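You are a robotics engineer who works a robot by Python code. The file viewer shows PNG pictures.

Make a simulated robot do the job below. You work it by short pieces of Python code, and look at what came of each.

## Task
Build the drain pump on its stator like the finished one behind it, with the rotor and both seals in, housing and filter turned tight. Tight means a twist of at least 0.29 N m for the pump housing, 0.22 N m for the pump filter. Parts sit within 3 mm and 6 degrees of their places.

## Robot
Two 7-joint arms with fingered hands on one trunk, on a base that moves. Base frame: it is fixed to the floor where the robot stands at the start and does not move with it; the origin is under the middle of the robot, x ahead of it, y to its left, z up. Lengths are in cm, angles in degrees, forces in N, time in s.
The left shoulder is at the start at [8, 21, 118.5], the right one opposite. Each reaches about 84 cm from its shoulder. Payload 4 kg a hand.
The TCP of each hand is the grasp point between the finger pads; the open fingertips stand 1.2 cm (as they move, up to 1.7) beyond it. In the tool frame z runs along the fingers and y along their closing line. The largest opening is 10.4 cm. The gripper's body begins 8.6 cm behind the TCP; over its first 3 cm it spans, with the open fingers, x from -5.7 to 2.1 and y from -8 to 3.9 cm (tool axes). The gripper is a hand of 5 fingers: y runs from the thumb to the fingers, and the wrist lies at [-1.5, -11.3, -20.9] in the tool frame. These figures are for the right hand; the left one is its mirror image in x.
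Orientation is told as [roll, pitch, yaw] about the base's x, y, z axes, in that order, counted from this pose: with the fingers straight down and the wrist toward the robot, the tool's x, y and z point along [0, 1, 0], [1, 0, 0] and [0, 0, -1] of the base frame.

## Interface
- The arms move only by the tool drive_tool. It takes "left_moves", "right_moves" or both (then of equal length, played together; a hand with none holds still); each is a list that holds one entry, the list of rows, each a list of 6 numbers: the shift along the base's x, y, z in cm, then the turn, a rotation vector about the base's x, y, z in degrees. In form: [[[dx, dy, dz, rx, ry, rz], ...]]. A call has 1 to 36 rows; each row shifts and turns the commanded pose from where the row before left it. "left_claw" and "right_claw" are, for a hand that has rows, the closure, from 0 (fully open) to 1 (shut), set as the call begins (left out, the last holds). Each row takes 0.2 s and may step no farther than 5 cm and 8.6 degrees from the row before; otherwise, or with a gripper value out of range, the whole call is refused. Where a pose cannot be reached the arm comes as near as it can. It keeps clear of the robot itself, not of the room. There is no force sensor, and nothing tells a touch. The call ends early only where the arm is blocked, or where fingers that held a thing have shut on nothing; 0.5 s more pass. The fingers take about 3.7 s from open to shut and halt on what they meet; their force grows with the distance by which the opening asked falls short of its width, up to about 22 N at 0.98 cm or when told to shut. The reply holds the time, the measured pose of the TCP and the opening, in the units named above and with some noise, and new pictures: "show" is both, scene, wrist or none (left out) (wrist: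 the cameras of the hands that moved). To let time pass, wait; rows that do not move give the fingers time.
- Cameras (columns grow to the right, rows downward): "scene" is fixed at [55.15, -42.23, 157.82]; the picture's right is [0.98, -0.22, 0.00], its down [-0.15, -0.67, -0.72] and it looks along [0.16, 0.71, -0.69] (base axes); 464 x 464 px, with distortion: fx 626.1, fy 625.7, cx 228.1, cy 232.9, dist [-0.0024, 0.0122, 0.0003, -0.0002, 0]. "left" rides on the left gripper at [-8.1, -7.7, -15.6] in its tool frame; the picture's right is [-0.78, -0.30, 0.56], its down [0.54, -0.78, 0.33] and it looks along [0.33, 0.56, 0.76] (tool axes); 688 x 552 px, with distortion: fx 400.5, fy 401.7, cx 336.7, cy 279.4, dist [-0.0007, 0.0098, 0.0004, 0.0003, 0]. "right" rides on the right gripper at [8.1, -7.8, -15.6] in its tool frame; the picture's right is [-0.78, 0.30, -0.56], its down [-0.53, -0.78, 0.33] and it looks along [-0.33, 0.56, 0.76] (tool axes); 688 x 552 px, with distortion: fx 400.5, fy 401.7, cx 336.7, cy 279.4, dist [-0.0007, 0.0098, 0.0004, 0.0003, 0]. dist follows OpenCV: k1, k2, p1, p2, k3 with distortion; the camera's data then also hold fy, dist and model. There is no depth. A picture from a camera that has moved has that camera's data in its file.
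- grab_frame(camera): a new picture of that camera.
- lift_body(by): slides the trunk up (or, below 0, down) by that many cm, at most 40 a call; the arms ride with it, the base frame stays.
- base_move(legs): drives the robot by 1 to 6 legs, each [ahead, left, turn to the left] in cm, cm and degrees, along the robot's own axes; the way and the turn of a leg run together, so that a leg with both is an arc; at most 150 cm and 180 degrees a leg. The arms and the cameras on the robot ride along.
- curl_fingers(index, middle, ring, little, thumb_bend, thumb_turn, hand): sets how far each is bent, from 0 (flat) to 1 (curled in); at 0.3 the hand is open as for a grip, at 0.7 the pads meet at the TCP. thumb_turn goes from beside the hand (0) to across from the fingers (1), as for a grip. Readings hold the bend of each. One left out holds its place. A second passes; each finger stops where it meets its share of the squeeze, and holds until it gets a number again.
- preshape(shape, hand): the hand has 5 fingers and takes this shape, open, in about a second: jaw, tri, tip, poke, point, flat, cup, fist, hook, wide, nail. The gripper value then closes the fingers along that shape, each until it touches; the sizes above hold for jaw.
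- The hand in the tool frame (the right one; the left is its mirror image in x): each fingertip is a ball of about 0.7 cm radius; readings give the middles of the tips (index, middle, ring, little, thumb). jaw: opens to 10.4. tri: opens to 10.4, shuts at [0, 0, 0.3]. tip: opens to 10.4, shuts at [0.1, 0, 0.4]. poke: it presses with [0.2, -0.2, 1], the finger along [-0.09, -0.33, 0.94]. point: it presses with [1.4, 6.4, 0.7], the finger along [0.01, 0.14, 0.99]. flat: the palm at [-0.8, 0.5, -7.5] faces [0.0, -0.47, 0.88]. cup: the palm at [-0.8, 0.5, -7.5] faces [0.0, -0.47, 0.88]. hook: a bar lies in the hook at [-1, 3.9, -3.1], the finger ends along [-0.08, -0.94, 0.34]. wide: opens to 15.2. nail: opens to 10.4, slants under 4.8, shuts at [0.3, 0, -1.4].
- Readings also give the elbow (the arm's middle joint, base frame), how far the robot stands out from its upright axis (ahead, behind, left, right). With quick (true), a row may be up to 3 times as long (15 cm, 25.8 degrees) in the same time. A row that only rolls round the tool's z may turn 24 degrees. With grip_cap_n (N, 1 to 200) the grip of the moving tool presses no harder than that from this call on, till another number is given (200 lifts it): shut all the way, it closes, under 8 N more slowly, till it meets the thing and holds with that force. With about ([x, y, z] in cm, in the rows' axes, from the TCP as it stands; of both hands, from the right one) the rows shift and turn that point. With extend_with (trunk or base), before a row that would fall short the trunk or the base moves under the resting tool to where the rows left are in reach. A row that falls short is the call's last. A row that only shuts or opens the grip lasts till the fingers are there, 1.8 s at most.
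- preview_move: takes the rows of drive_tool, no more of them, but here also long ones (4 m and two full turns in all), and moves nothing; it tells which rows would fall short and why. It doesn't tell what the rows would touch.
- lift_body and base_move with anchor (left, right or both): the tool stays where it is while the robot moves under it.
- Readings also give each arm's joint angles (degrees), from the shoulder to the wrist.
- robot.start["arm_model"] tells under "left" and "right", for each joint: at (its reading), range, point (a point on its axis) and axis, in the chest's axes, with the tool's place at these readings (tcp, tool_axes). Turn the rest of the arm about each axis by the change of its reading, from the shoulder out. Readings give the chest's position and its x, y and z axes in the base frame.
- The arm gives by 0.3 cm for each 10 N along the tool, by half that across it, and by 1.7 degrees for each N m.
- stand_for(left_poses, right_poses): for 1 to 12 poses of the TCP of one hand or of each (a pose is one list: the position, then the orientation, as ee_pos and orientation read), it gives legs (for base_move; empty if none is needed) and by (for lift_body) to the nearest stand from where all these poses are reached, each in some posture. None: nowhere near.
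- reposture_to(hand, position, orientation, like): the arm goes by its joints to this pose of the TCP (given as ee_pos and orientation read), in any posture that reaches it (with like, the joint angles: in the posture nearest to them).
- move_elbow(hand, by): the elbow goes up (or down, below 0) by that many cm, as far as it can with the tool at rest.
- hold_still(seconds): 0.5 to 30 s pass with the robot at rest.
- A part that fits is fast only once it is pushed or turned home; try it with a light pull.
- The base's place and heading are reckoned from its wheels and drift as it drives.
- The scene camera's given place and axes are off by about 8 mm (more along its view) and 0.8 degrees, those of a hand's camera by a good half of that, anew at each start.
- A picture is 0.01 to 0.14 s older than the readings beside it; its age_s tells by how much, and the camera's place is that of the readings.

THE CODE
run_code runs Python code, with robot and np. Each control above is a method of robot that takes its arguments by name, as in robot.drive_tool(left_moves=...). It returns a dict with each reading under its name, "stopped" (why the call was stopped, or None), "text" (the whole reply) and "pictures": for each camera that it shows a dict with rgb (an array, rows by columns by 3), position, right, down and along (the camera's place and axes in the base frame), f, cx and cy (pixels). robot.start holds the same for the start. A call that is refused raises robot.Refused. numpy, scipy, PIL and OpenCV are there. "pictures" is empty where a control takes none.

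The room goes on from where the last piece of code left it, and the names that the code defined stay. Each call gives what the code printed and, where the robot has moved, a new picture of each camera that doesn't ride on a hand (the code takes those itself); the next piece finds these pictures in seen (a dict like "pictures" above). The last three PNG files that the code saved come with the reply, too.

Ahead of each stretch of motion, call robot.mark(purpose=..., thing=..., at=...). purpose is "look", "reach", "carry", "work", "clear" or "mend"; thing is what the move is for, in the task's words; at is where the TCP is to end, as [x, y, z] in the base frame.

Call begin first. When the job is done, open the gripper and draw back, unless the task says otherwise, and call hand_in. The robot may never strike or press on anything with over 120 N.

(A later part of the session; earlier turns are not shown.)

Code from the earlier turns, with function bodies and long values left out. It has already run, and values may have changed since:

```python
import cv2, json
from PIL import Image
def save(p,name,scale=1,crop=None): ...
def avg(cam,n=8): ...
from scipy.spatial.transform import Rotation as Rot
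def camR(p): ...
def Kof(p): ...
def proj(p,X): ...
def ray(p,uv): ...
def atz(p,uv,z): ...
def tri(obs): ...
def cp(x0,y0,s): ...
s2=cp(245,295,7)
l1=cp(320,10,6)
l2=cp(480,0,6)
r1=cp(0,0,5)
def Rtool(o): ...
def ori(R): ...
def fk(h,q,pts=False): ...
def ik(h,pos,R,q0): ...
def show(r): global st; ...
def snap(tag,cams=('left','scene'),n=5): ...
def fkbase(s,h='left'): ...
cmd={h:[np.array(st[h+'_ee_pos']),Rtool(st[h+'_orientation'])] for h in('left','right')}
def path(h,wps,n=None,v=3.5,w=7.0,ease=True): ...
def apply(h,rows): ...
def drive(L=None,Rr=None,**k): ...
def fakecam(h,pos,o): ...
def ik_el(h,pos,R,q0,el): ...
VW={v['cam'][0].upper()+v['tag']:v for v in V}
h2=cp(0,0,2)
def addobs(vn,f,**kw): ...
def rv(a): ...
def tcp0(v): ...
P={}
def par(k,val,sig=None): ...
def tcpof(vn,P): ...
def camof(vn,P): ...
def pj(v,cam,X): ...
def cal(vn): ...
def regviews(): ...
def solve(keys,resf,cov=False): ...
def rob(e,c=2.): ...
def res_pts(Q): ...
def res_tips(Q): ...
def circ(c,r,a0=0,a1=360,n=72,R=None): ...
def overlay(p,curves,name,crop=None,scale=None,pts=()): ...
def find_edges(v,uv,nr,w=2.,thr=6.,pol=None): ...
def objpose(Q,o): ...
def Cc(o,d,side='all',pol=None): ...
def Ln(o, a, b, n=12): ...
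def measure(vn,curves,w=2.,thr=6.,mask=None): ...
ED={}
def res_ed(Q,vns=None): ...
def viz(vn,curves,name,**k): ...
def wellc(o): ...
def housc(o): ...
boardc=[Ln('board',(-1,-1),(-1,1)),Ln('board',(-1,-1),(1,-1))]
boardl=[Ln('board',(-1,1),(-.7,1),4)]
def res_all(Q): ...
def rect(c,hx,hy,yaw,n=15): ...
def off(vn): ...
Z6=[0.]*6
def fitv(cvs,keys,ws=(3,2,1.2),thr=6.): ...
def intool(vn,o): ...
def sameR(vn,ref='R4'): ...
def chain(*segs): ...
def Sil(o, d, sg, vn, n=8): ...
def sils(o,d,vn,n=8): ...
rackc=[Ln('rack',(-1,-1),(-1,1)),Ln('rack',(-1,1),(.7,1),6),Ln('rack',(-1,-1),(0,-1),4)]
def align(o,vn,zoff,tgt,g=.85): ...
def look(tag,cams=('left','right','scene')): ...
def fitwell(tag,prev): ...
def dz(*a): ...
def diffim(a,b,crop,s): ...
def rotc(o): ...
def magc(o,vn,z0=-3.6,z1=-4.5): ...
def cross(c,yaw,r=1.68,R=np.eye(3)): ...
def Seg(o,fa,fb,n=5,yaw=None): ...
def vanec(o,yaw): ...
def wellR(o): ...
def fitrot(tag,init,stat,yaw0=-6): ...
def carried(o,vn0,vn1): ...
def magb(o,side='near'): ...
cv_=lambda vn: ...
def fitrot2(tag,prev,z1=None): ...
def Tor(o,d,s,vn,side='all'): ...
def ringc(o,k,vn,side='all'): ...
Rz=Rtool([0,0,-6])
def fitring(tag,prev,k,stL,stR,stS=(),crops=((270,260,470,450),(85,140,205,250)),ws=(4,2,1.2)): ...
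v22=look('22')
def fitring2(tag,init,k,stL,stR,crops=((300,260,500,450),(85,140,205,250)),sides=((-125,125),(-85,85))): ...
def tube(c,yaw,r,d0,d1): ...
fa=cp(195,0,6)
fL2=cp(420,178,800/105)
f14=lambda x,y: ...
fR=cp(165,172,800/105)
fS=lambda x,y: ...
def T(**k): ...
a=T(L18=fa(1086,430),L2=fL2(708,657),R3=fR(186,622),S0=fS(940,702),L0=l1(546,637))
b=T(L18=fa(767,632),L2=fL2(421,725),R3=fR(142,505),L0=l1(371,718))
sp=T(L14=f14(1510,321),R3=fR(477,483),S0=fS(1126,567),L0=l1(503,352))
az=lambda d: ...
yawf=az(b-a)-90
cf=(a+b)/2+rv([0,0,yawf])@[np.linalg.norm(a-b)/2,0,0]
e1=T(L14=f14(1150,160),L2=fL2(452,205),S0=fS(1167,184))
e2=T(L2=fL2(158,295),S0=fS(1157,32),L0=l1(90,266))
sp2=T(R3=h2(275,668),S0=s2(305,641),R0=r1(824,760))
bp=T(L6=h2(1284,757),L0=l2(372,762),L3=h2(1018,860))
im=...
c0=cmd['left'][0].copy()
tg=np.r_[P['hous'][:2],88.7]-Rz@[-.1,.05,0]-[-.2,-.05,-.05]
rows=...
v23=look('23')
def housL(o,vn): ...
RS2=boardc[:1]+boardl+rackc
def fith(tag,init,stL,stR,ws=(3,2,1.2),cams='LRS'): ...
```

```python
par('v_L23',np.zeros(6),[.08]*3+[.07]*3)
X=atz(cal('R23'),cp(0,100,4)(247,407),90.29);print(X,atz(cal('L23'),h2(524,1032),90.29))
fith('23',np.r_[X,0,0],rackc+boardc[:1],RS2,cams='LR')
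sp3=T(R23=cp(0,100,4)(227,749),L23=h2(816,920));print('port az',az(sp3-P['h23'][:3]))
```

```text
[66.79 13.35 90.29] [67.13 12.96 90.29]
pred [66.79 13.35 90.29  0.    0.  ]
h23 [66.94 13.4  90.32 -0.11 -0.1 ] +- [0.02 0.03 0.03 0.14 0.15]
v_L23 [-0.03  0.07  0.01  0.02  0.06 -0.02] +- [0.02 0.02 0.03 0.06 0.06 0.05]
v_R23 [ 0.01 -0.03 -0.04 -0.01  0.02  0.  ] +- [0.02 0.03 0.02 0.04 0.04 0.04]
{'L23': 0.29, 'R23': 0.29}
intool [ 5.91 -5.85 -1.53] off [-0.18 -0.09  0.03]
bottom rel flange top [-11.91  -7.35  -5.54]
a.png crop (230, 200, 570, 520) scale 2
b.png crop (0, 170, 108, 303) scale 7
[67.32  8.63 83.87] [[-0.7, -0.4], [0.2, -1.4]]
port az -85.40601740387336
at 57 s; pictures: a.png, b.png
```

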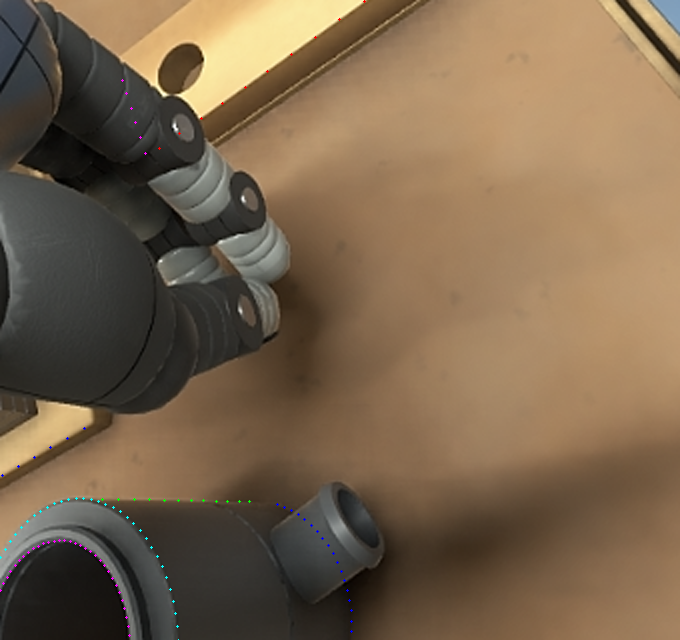

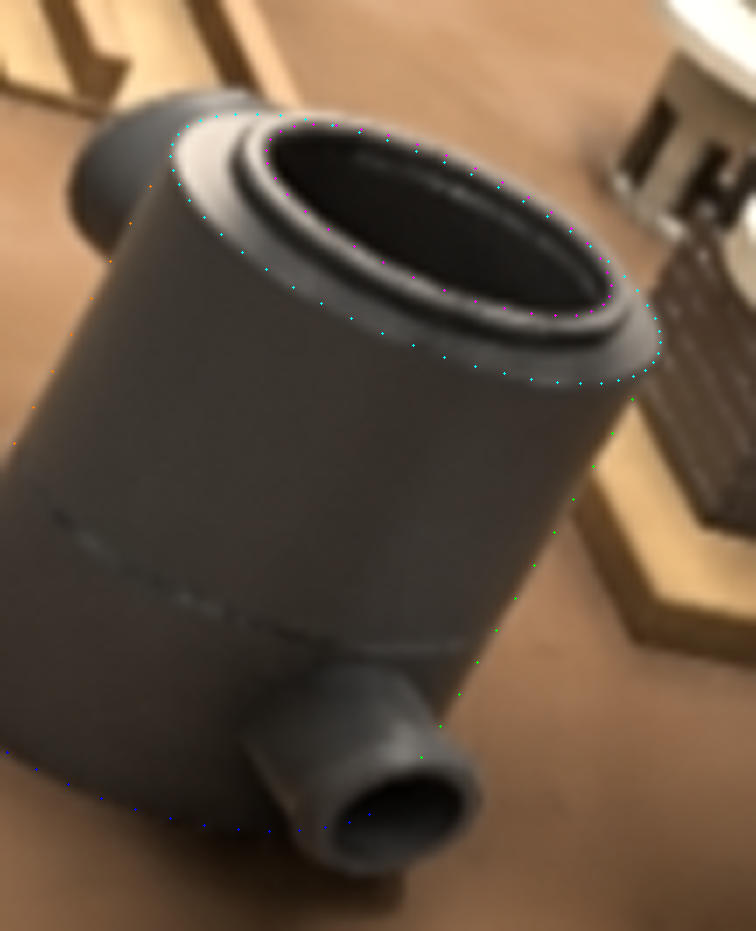

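```python
robot.mark(purpose='mend',thing='pump housing (it stood elsewhere)',at=[66.9,13.5,88.7])
c0=cmd['left'][0].copy();tg=np.r_[P['h23'][:2],88.7]-Rz@[-.1,.05,0]-[-.17,-.08,0]
rows=chain(([(c0+[0,0,3.8],None),(c0+[-.6,.7,4.9],None),(tg+[.3,-.4,4.9],None),(tg+[0,0,4],None)],dict(n=11)))
r=drive(rows,left_claw=.2)
v24=look('24');fith('24',P['h23'],rackc+boardc,RS2,cams='LR')
```

```text
t 59.9 stopped None | L [66.95, 13.46, 92.75] [0.0, -0.1, -6.0] w 8.38 q [67.0, 46.5, -110.5, 120.8, 13.4, -75.4, 54.8]
   cmd [67.07 13.59 92.7 ] [ 0.  0. -6.] meas-cmd [-0.12 -0.13  0.05] fk-cmd [-0.36 -0.14  0.16] 
   tips [[-0.95, 4.98, 0.4], [0.83, 4.95, 0.46], [2.5, -0.75, -5.66], [3.82, -0.85, -6.14], [0.01, -5.04, 0.36]] [0.38, 0.38, 0.95, 0.96, 0.38, 0.98]
pred [66.94 13.4  90.32 -0.11 -0.1 ]
h24 [66.93 13.4  90.33  0.2   0.04] +- [0.02 0.02 0.03 0.11 0.1 ]
v_L24 [ 0.03  0.01  0.02  0.04  0.03 -0.01] +- [0.02 0.02 0.03 0.06 0.06 0.06]
v_R24 [-0.   -0.01 -0.03 -0.    0.04  0.02] +- [0.02 0.03 0.02 0.04 0.04 0.04]
{'L24': 0.27, 'R24': 0.27}
intool [-0.11 -0.01  2.38] off [-0.12 -0.08  0.01]
bottom rel flange top [-11.94  -7.3   -5.53]
a.png crop (230, 200, 570, 520) scale 2
b.png crop (0, 170, 109, 303) scale 7
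at 60 s; pictures: scene, a.png, b.png
```

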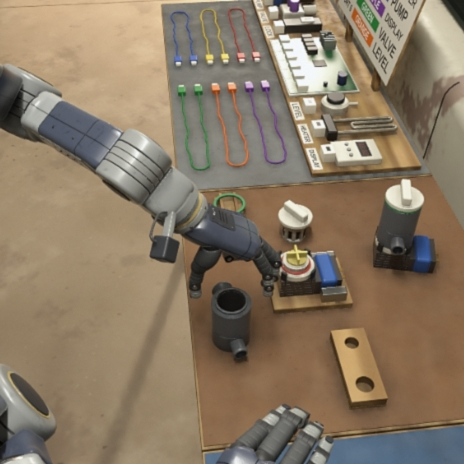

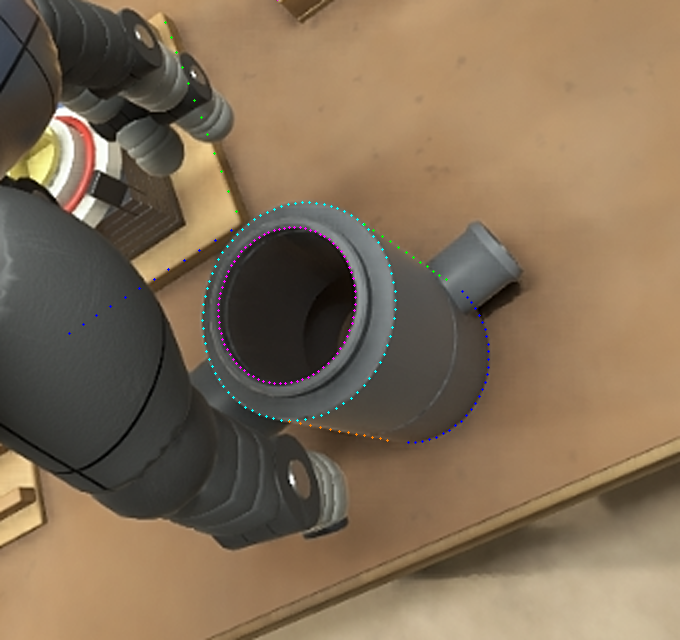

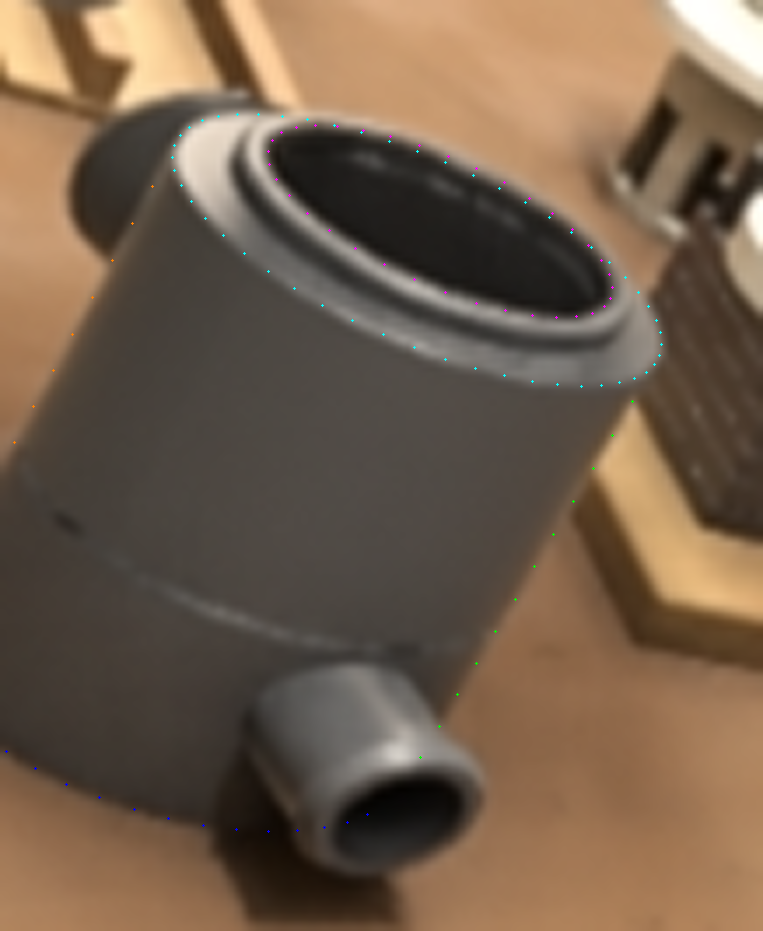

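```python
robot.mark(purpose='reach',thing='pump housing',at=[66.9,13.5,88.7])
r=drive(dz(-.9,-1.3,-1.2,-.6))
r=drive([Z6],left_claw=1,grip_cap_n=20)
v25=look('25');fith('25',P['h24'],rackc+boardc,RS2,cams='LR');print(r['text'])
```

```text
t 61.2 stopped None | L [66.92, 13.48, 88.72] [0.0, -0.1, -6.0] w 8.38 q [70.1, 44.4, -117.4, 115.5, 8.3, -68.5, 56.4]
   cmd [67.07 13.59 88.7 ] [ 0.  0. -6.] meas-cmd [-0.15 -0.11  0.02] fk-cmd [-0.37 -0.18  0.11] 
   tips [[-0.95, 4.98, 0.4], [0.83, 4.95, 0.46], [2.5, -0.75, -5.66], [3.82, -0.85, -6.14], [0.01, -5.04, 0.36]] [0.38, 0.38, 0.95, 0.96, 0.38, 0.98]
t 63.5 stopped None | L [66.93, 13.44, 88.71] [-0.1, -0.1, -6.0] w 4.65 q [70.1, 44.3, -117.4, 115.5, 8.2, -68.5, 56.4]
   cmd [67.07 13.59 88.7 ] [ 0.  0. -6.] meas-cmd [-0.14 -0.15  0.01] fk-cmd [-0.36 -0.23  0.11] 
   tips [[-0.9, 2.97, 0.38], [0.94, 2.95, 0.42], [2.55, -0.69, -6.06], [3.56, -0.73, -6.53], [0.0, -3.38, 0.28]] [0.52, 0.53, 0.98, 0.99, 0.54, 1.0]
pred [66.93 13.4  90.33  0.2   0.04]
h25 [66.86 13.33 90.37  0.32 -0.53] +- [0.03 0.02 0.03 0.11 0.1 ]
v_L25 [-0.01  0.05 -0.06  0.04  0.04  0.01] +- [0.02 0.02 0.03 0.06 0.06 0.06]
v_R25 [ 0.   -0.02 -0.03 -0.01  0.03  0.01] +- [0.02 0.03 0.02 0.04 0.04 0.04]
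{'L25': 0.3, 'R25': 0.29}
intool [-0.15 -0.08 -1.69] off [-0.11 -0.12 -0.02]
bottom rel flange top [-11.93  -7.36  -5.49]
a.png crop (230, 200, 570, 520) scale 2
b.png crop (0, 170, 108, 303) scale 7
time_s: 63.5
left_ee_pos: [66.93, 13.44, 88.71]
left_orientation: [-0.1, -0.1, -6.0]
left_gripper_width: 4.65
left_shape: tri
left_bend: [0.52, 0.53, 0.98, 0.99, 0.54, 1.0]
left_fingertips: [[-0.9, 2.97, 0.38], [0.94, 2.95, 0.42], [2.55, -0.69, -6.06], [3.56, -0.73, -6.53], [0.0, -3.38, 0.28]]
left_joint angles: [70.1, 44.3, -117.4, 115.5, 8.2, -68.5, 56.4]
left_elbow: [40.35, 41.67, 107.57]
right_ee_pos: [62.77, -17.29, 101.92]
right_orientation: [0.0, -40.1, 44.8]
right_gripper_width: 10.38
right_shape: jaw
right_bend: [0.3, 0.3, 0.3, 0.3, 0.3, 0.97]
right_fingertips: [[0.64, 5.73, 0.24], [-1.11, 5.94, 0.41], [-2.83, 5.95, -0.04], [-4.32, 5.68, -1.89], [-0.01, -5.83, 0.23]]
right_joint angles: [-69.4, 26.6, 130.2, 121.7, 61.2, -115.6, -81.6]
right_elbow: [38.34, -6.58, 102.1]
left joints allow a turn about the tool's z of: [50.0, -70.0]
trunk travel left (down, up): [-65.9, 18.1]
robot x, y, heading: [26.54, -0.17, -0.2]
stands out: [47.1, 27.0, 49.2, 39.6]
chest position: [26.67, -0.02, 128.39]
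chest axes: [[1.0, -0.0015, -0.0017], [0.0015, 1.0, -0.0005], [0.0017, 0.0005, 1.0]]
at 64 s; pictures: scene, a.png, b.png
```

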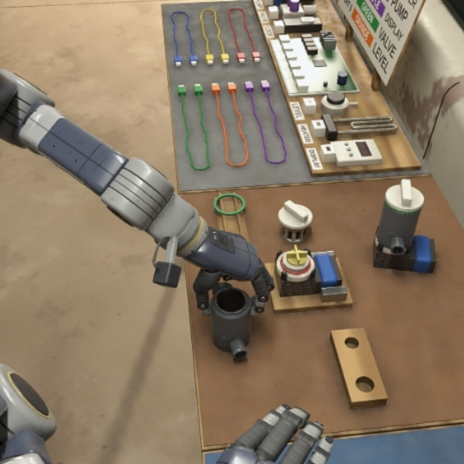

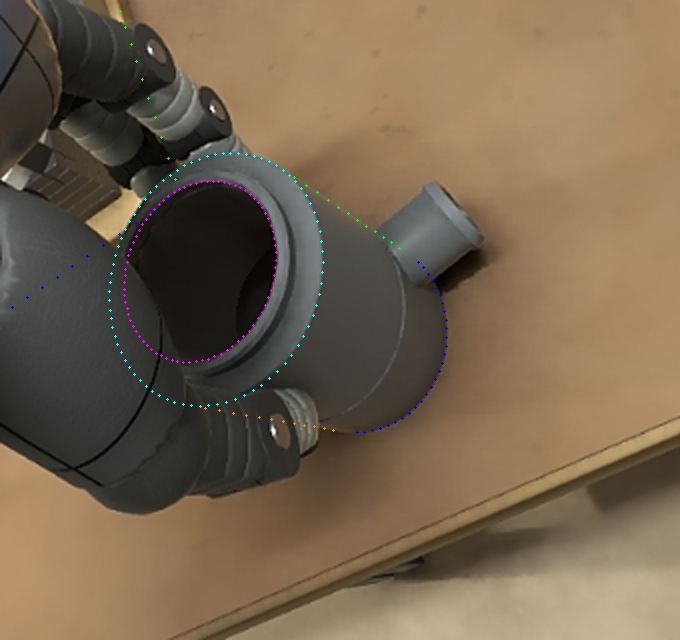

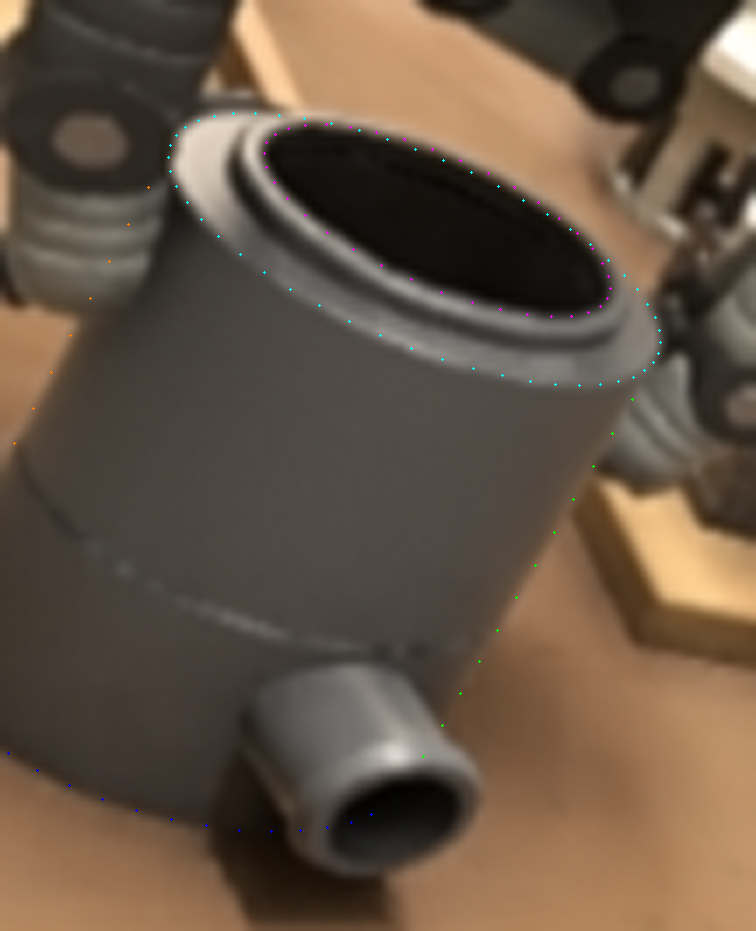

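```python
c0=cmd['left'][0].copy()
def yawed(p,R,ang,axis_xy):
    """commanded pose turned by ang about the vertical through axis_xy (commanded coordinates)"""
    Zr=rv([0,0,ang]);a=np.r_[axis_xy,0];return a+Zr@(p-a),Zr@R
p1,R1=align('h25','L25',-8.33,np.r_[P['ws'][:2],90.8],g=1)
p1,R1=yawed(p1,R1,80,P['ws'][:2]-off('L25')[:2])
rows=chain(([(c0+[0,0,2],None)],dict(n=2,ease=False)),([(c0+[1,0,8],rv([0,0,10])@cmd['left'][1]),(c0+[3.5,1,9.8],rv([0,0,25])@cmd['left'][1]),(p1+[0,0,.9],R1)],dict(v=2.6,w=7.5,ease=False)),([(p1,None)],dict(n=2,ease=False)))
print(len(rows))
print(robot.preview_move(left_moves=[rows+dz(-3.3)+[[0,0,0,0,0,-20]]*13])['text'])
```

```text
16
every row is in reach
left fingertips at the last pose, as now bent (base frame): [[75.8, 22.1, 93.7], [75.7, 20.3, 93.7], [79.1, 18.3, 100.1], [79.0, 17.2, 100.7], [82.1, 20.5, 93.9]]
at 64 s; pictures: scene
```

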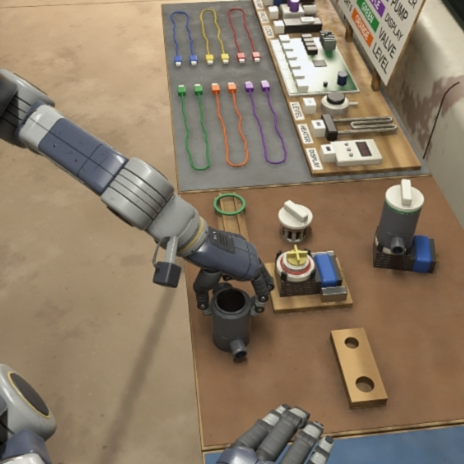

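```python
robot.mark(purpose='carry',thing='pump housing onto the well',at=[78.8,20.8,94.3])
r=drive(rows)
v26=look('26');save(v26['left'],'c.png',2)
boardc2=[Ln('board',(-1,-1),(1,-1),20),Ln('board',(1,-1),(1,0),8),Ln('board',(-1,-1),(-1,-.5),5)]
fith('26',carried('h25','L25','L26'),boardc2+wellR('ws')[2:],RS2+wellR('ws')[2:],ws=(5,3,2,1.2))
```

```text
t 67.2 stopped None | L [78.78, 20.83, 97.37] [-0.3, 0.2, 74.1] w 4.61 q [28.4, 67.8, -85.9, 83.9, 36.7, -112.9, 122.1]
   cmd [78.86 20.95 97.46] [-0.37  0.49 74.  ] meas-cmd [-0.08 -0.12 -0.09] fk-cmd [-0.27 -0.26  0.14] 
   tips [[-0.96, 2.99, 0.31], [0.94, 2.95, 0.42], [2.45, -0.5, -6.51], [3.67, -0.52, -7.19], [0.0, -3.38, 0.28]] [0.52, 0.53, 1.0, 1.0, 0.54, 1.0]
pred [78.91 20.67 99.05  0.25 -0.07]
h26 [79.02 20.67 99.03  0.19  0.51] +- [0.01 0.02 0.02 0.11 0.12]
v_L26 [ 0.13 -0.01  0.04 -0.02 -0.01 -0.02] +- [0.01 0.02 0.03 0.06 0.06 0.06]
v_R26 [ 0.01 -0.02 -0.04 -0.    0.05 -0.02] +- [0.02 0.03 0.02 0.03 0.04 0.03]
{'L26': 0.33, 'R26': 0.28, 'S26': 0.29}
intool [-0.13 -0.08 -1.63] off [ 0.06 -0.19 -0.07]
bottom rel flange top [ 0.08 -0.04  3.17]
a.png crop (230, 200, 570, 520) scale 2
b.png crop (105, 109, 211, 220) scale 9
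at 67 s; pictures: scene, c.png, a.png, b.png
```

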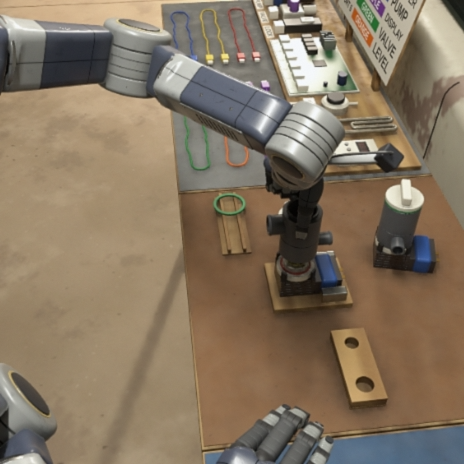

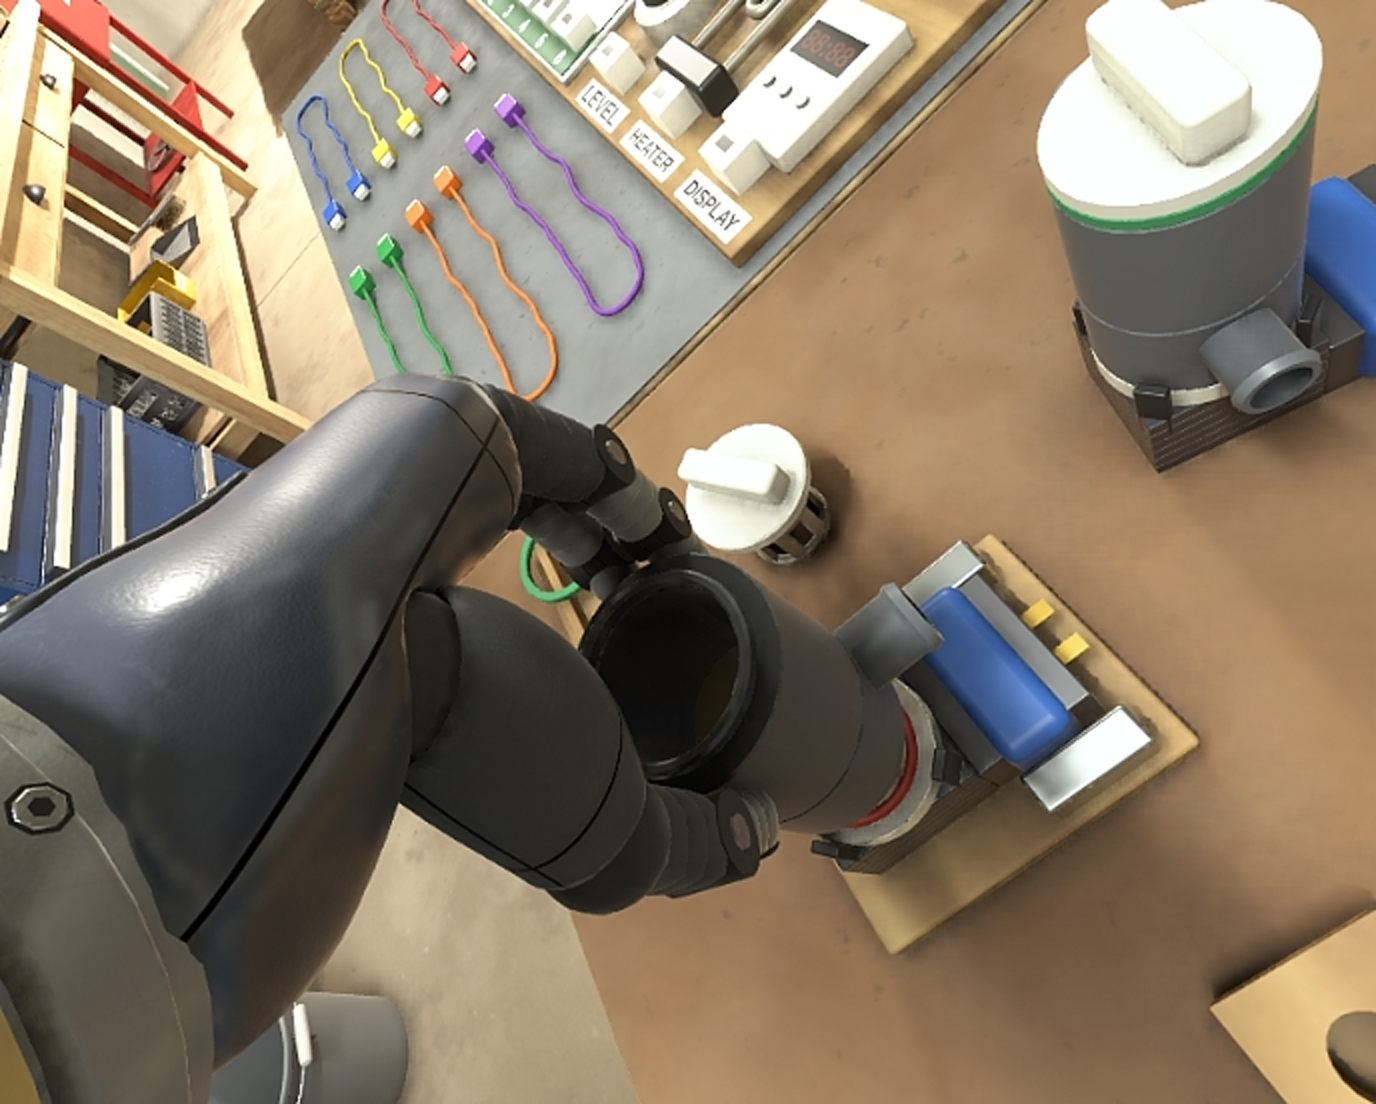

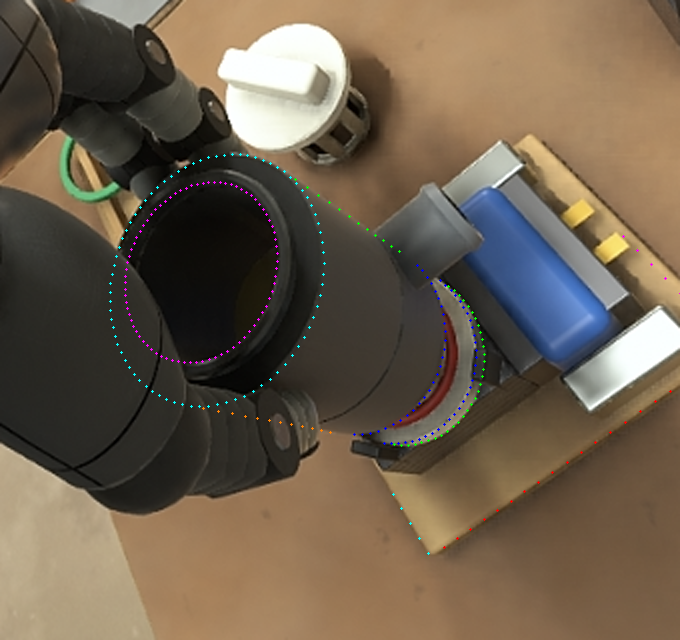

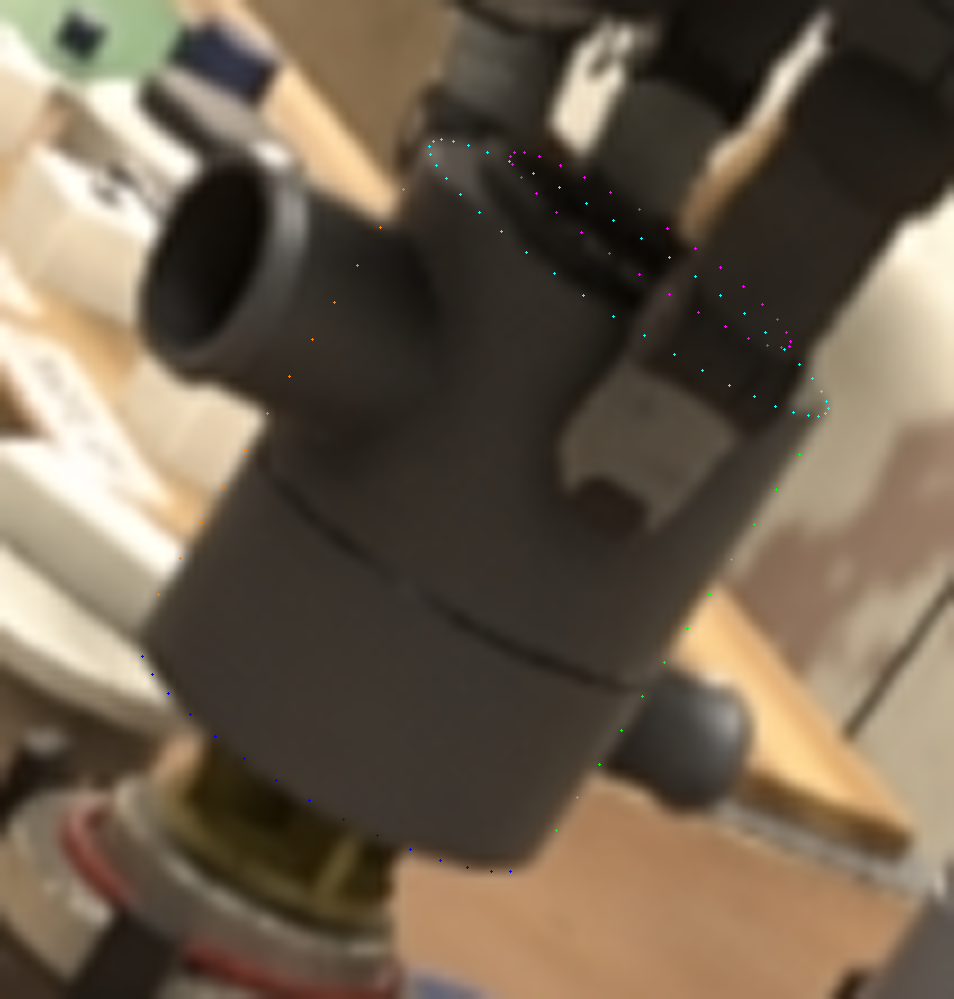

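```python
AX=np.array([78.85,20.72]);ZF=P['ws'][2]-P['wd'][2]
p1,R1=align('h26','L26',-8.33,np.r_[AX,ZF+1.2],g=.8)
r=drive(chain(([(p1,R1)],dict(n=3,ease=False)),([(p1-[0,0,1.1],None)],dict(n=4,ease=False))))
v27=look('27')
fith('27',carried('h26','L26','L27'),boardc2+wellR('ws')[3:],RS2+wellR('ws')[3:])
```

```text
t 69.1 stopped None | L [78.77, 20.93, 94.74] [-0.9, 0.2, 74.4] w 4.55 q [28.9, 64.6, -87.8, 82.5, 33.7, -109.8, 123.0]
   cmd [78.72 21.   94.4 ] [-0.8   0.53 73.99] meas-cmd [ 0.05 -0.07  0.34] fk-cmd [-0.16 -0.14  0.48] 
   tips [[-0.96, 2.99, 0.31], [0.82, 2.91, 0.41], [2.45, -0.5, -6.51], [3.67, -0.52, -7.19], [0.0, -3.38, 0.28]] [0.52, 0.53, 1.0, 1.0, 0.55, 1.0]
pred [78.75 20.74 96.35  0.08 -0.01]
h27 [78.89 20.7  96.3  -0.54 -0.  ] +- [0.01 0.02 0.02 0.12 0.11]
v_L27 [ 0.09 -0.02 -0.1  -0.02  0.01 -0.04] +- [0.01 0.01 0.03 0.06 0.06 0.06]
v_R27 [ 0.01 -0.02 -0.03  0.01  0.04 -0.02] +- [0.03 0.03 0.02 0.03 0.04 0.03]
{'L27': 0.34, 'R27': 0.26, 'S27': 0.32}
intool [-0.18 -0.09 -1.68] off [ 0.04 -0.18  0.22]
bottom rel flange top [ 0.02 -0.11  0.44]
a.png crop (230, 200, 570, 520) scale 2
b.png crop (94, 127, 199, 237) scale 9
at 69 s; pictures: scene, a.png, b.png
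```

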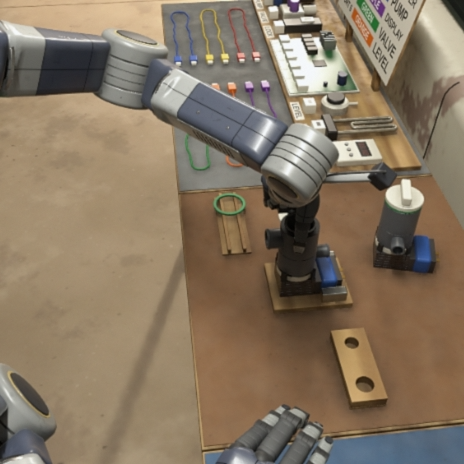

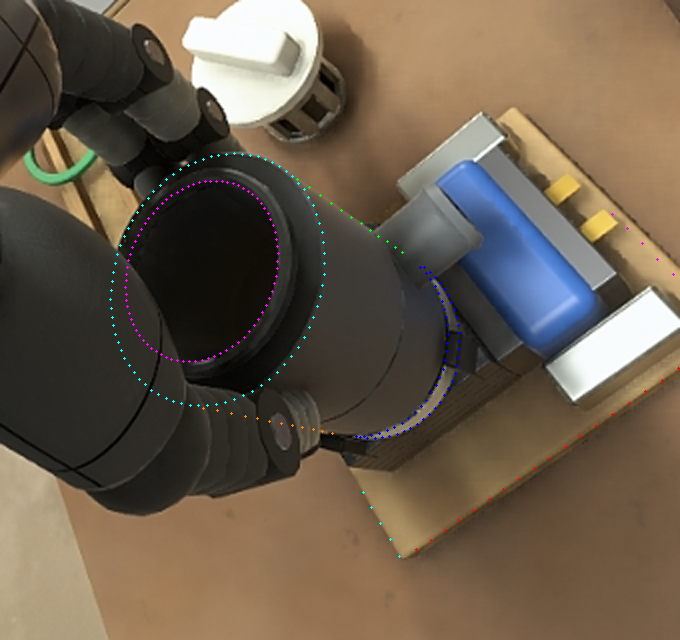

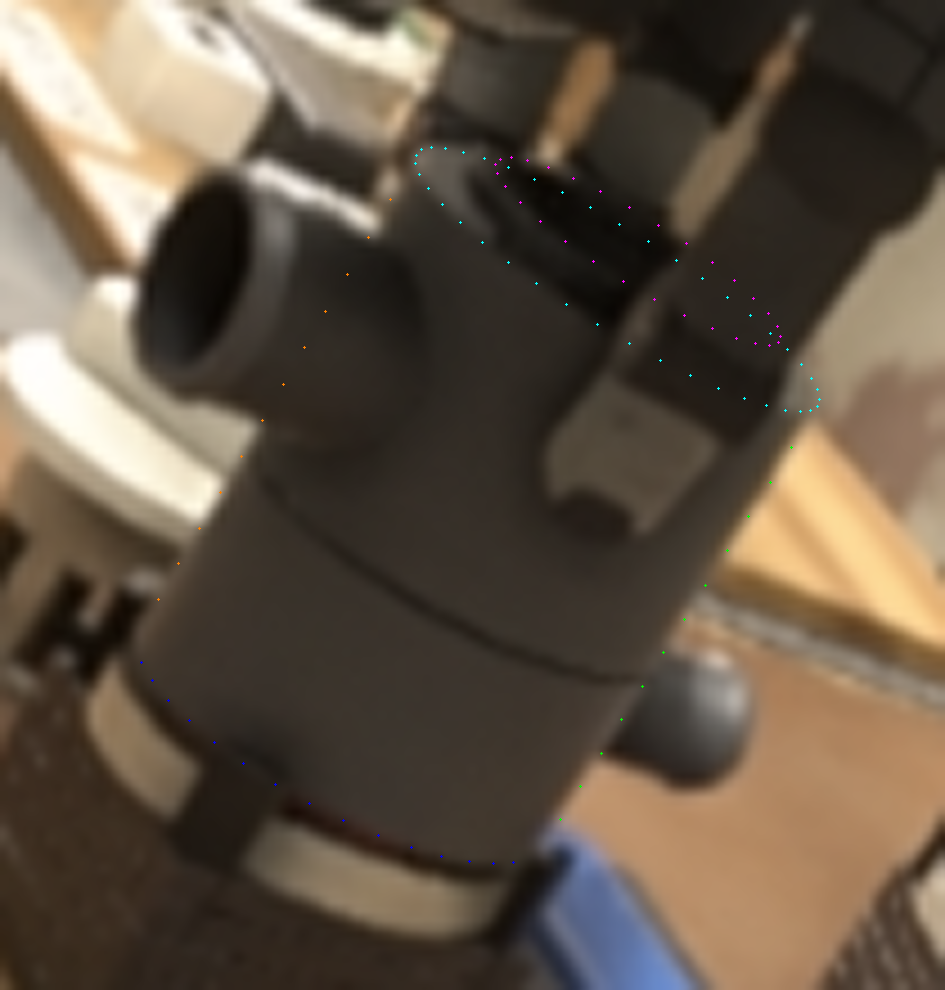

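```python
robot.mark(purpose='work',thing='pump housing: turn it tight',at=[78.8,20.8,94.3])
def offy(y): return np.array([np.interp(y,[-6,74],[-.15,.04]),np.interp(y,[-6,74],[-.05,-.18]),0])
def turnrows(ang,n,pt_tool,dzt,R_=None,offf=offy,axis=None):
    p,R=cmd['left'];Rs=R if R_ is None else R_;z0=p[2];rows=[];y0=YAW[0];axis=AX if axis is None else axis
    for i in range(1,n+1):
        a=ang*i/n;Rn=rv([0,0,a])@Rs;pn=np.r_[axis,0]-Rn@pt_tool-offf(y0+a);pn[2]=z0+dzt*i/n
        rows.append(np.r_[pn-p,np.degrees(Rot.from_matrix(Rn@R.T).as_rotvec())].tolist());p,R=pn,Rn
    return rows
def axpt(vn,o):
    p,R=tcpof(vn,P);c,Ro=objpose(P,o);a=R.T@(c-p);d=R.T@Ro[:,2];return a-d*a[2]/d[2]
YAW=[74.];PT=axpt('L27','h27');print(PT)
rows=turnrows(-32,4,PT,0,rv([.3,0,0])@cmd['left'][1]);print(np.round(rows,2))
r=drive(rows);YAW[0]-=32
v28=look('28')
boardA=[Ln('board',(-1,-1),(1,-1),20),Ln('board',(-1,-1),(-1,0),8)]
fith('28',carried('h27','L27','L28'),boardA+rackc+wellR('ws')[3:],RS2+wellR('ws')[3:])
Image.fromarray(diffim(v27['left'],v28['left'],(330,260,490,440),4)).save('c.png')
```

```text
[-0.16 -0.1   0.  ]
[[ 0.    0.04  0.    0.3  -0.02 -8.  ]
 [ 0.04  0.    0.    0.   -0.   -8.  ]
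 [ 0.04 -0.    0.   -0.   -0.   -8.  ]
 [ 0.04 -0.01  0.    0.   -0.   -8.  ]]
t 70.2 stopped None | L [78.78, 20.79, 94.61] [-0.9, 0.2, 42.1] w 4.55 q [41.0, 68.4, -97.8, 95.7, 31.1, -90.9, 101.1]
   cmd [78.85 21.03 94.4 ] [-0.72  0.24 42.  ] meas-cmd [-0.07 -0.24  0.21] fk-cmd [-0.3  -0.14  0.45] 
   tips [[-0.89, 3.17, 0.41], [0.84, 3.02, 0.46], [2.45, -0.5, -6.51], [3.67, -0.52, -7.19], [0.0, -3.38, 0.28]] [0.52, 0.53, 1.0, 1.0, 0.55, 1.0]
pred [78.75 20.69 96.27 -0.36  0.3 ]
h28 [78.86 20.69 96.29 -0.    0.01] +- [0.02 0.02 0.02 0.1  0.11]
v_L28 [ 0.1  -0.01 -0.01  0.02  0.   -0.  ] +- [0.01 0.01 0.02 0.06 0.06 0.05]
v_R28 [ 0.   -0.01 -0.03  0.01  0.05  0.01] +- [0.02 0.03 0.02 0.03 0.04 0.03]
{'L28': 0.28, 'R28': 0.29, 'S28': 0.34}
intool [-0.18 -0.06 -1.71] off [-0.05 -0.18  0.18]
bottom rel flange top [-0.   -0.04  0.43]
a.png crop (230, 200, 570, 520) scale 2
b.png crop (94, 127, 199, 237) scale 9
at 70 s; pictures: scene, a.png, b.png, c.png
```

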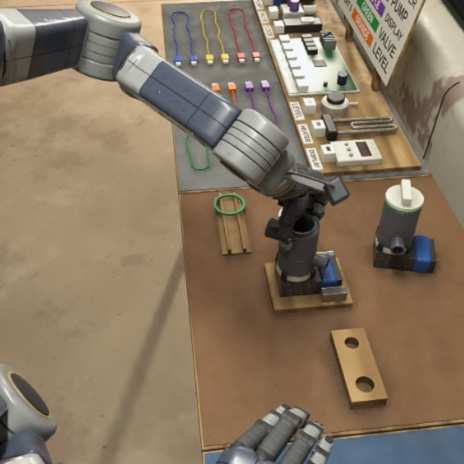

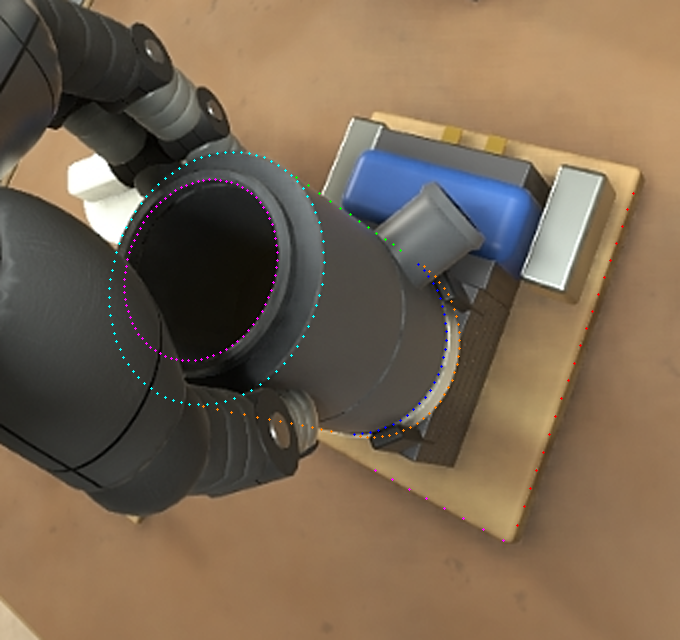

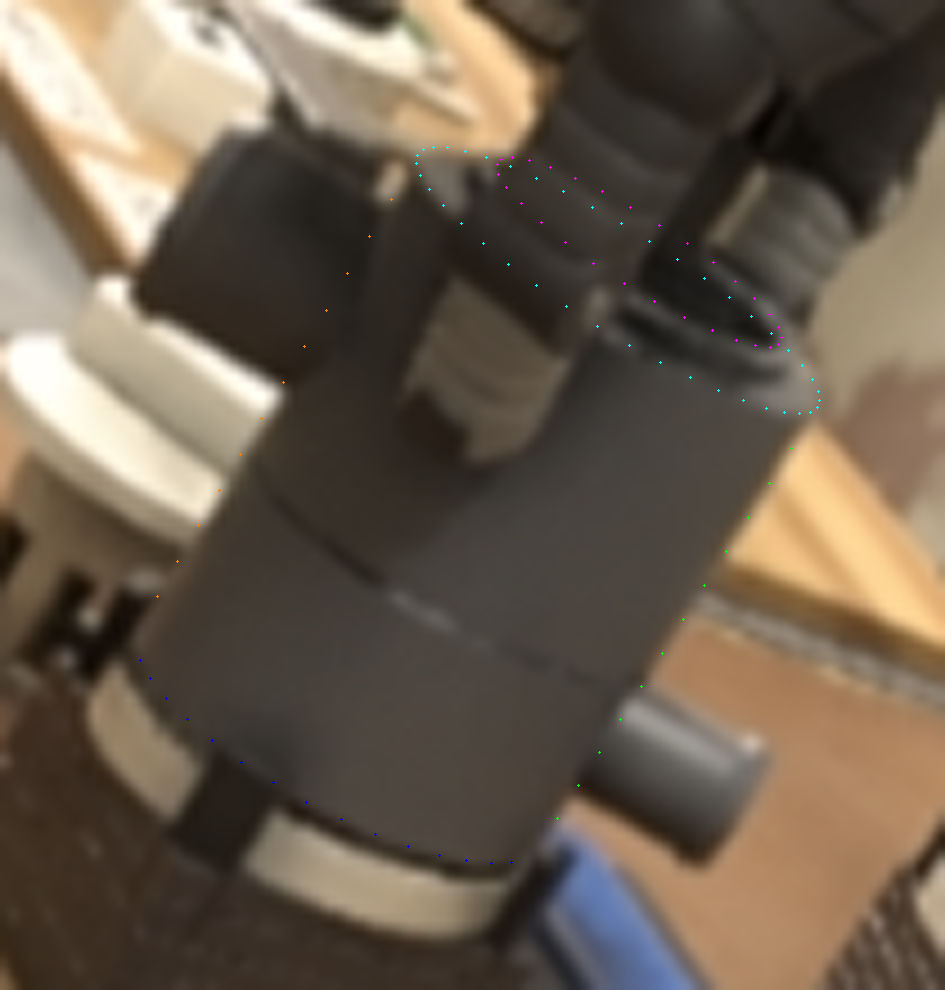

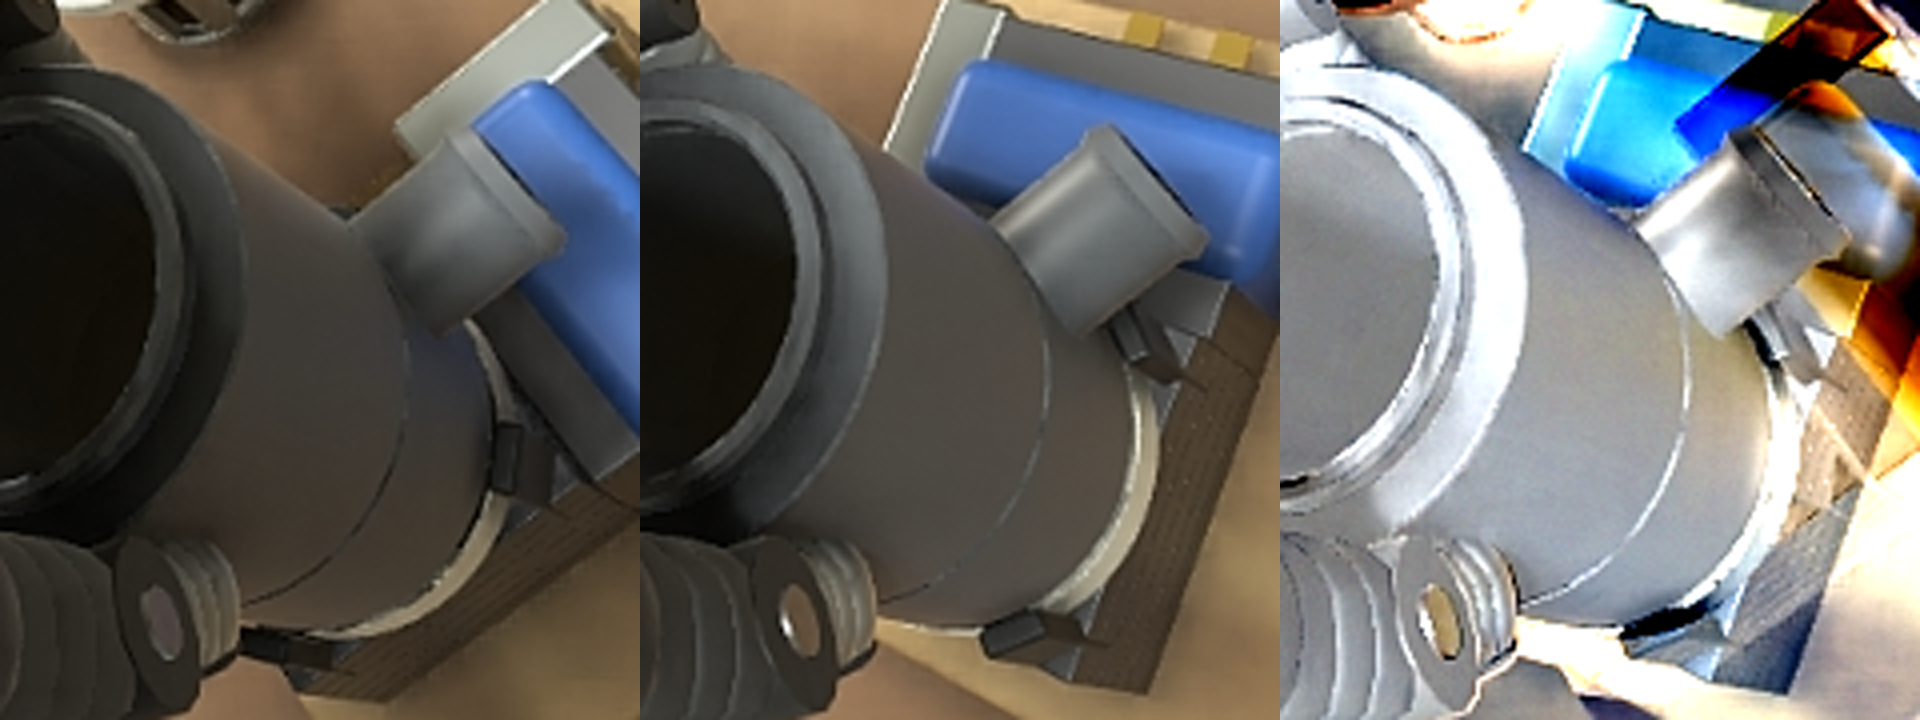

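```python
PT=axpt('L28','h28');print(PT)
r=drive(turnrows(-58,7,PT,0));YAW[0]-=58
v29=look('29')
fith('29',carried('h28','L28','L29'),boardc+rackc+wellR('ws')[3:],RS2+wellR('ws')[3:])
Image.fromarray(diffim(v27['right'],v29['right'],(90,130,200,240),6)).save('c.png')
```

```text
[-0.16 -0.06  0.  ]
t 71.9 stopped None | L [79.03, 20.73, 94.6] [-0.6, 0.0, -15.8] w 4.55 q [57.2, 80.8, -109.3, 97.8, 52.8, -41.4, 42.8]
   cmd [79.1  20.91 94.4 ] [ -0.72   0.24 -16.  ] meas-cmd [-0.07 -0.18  0.2 ] fk-cmd [-0.37 -0.11  0.34] 
   tips [[-0.89, 3.17, 0.41], [0.84, 3.02, 0.46], [2.45, -0.5, -6.51], [3.67, -0.52, -7.19], [0.0, -3.38, 0.28]] [0.52, 0.53, 1.0, 1.0, 0.55, 1.0]
pred [78.86 20.61 96.22  0.13 -0.22]
h29 [78.88 20.68 96.17  0.06  0.14] +- [0.01 0.01 0.02 0.11 0.1 ]
v_L29 [ 0.    0.06 -0.02  0.03  0.04 -0.09] +- [0.01 0.01 0.02 0.06 0.06 0.04]
v_R29 [ 0.01 -0.02 -0.03  0.02  0.03  0.  ] +- [0.02 0.03 0.02 0.03 0.04 0.03]
{'L29': 0.27, 'R29': 0.3, 'S29': 0.31}
intool [-0.18 -0.06 -1.68] off [-0.12 -0.09  0.09]
bottom rel flange top [-0.01 -0.05  0.31]
a.png crop (230, 200, 570, 520) scale 2
b.png crop (93, 128, 199, 238) scale 9
at 72 s; pictures: scene, a.png, b.png, c.png
```

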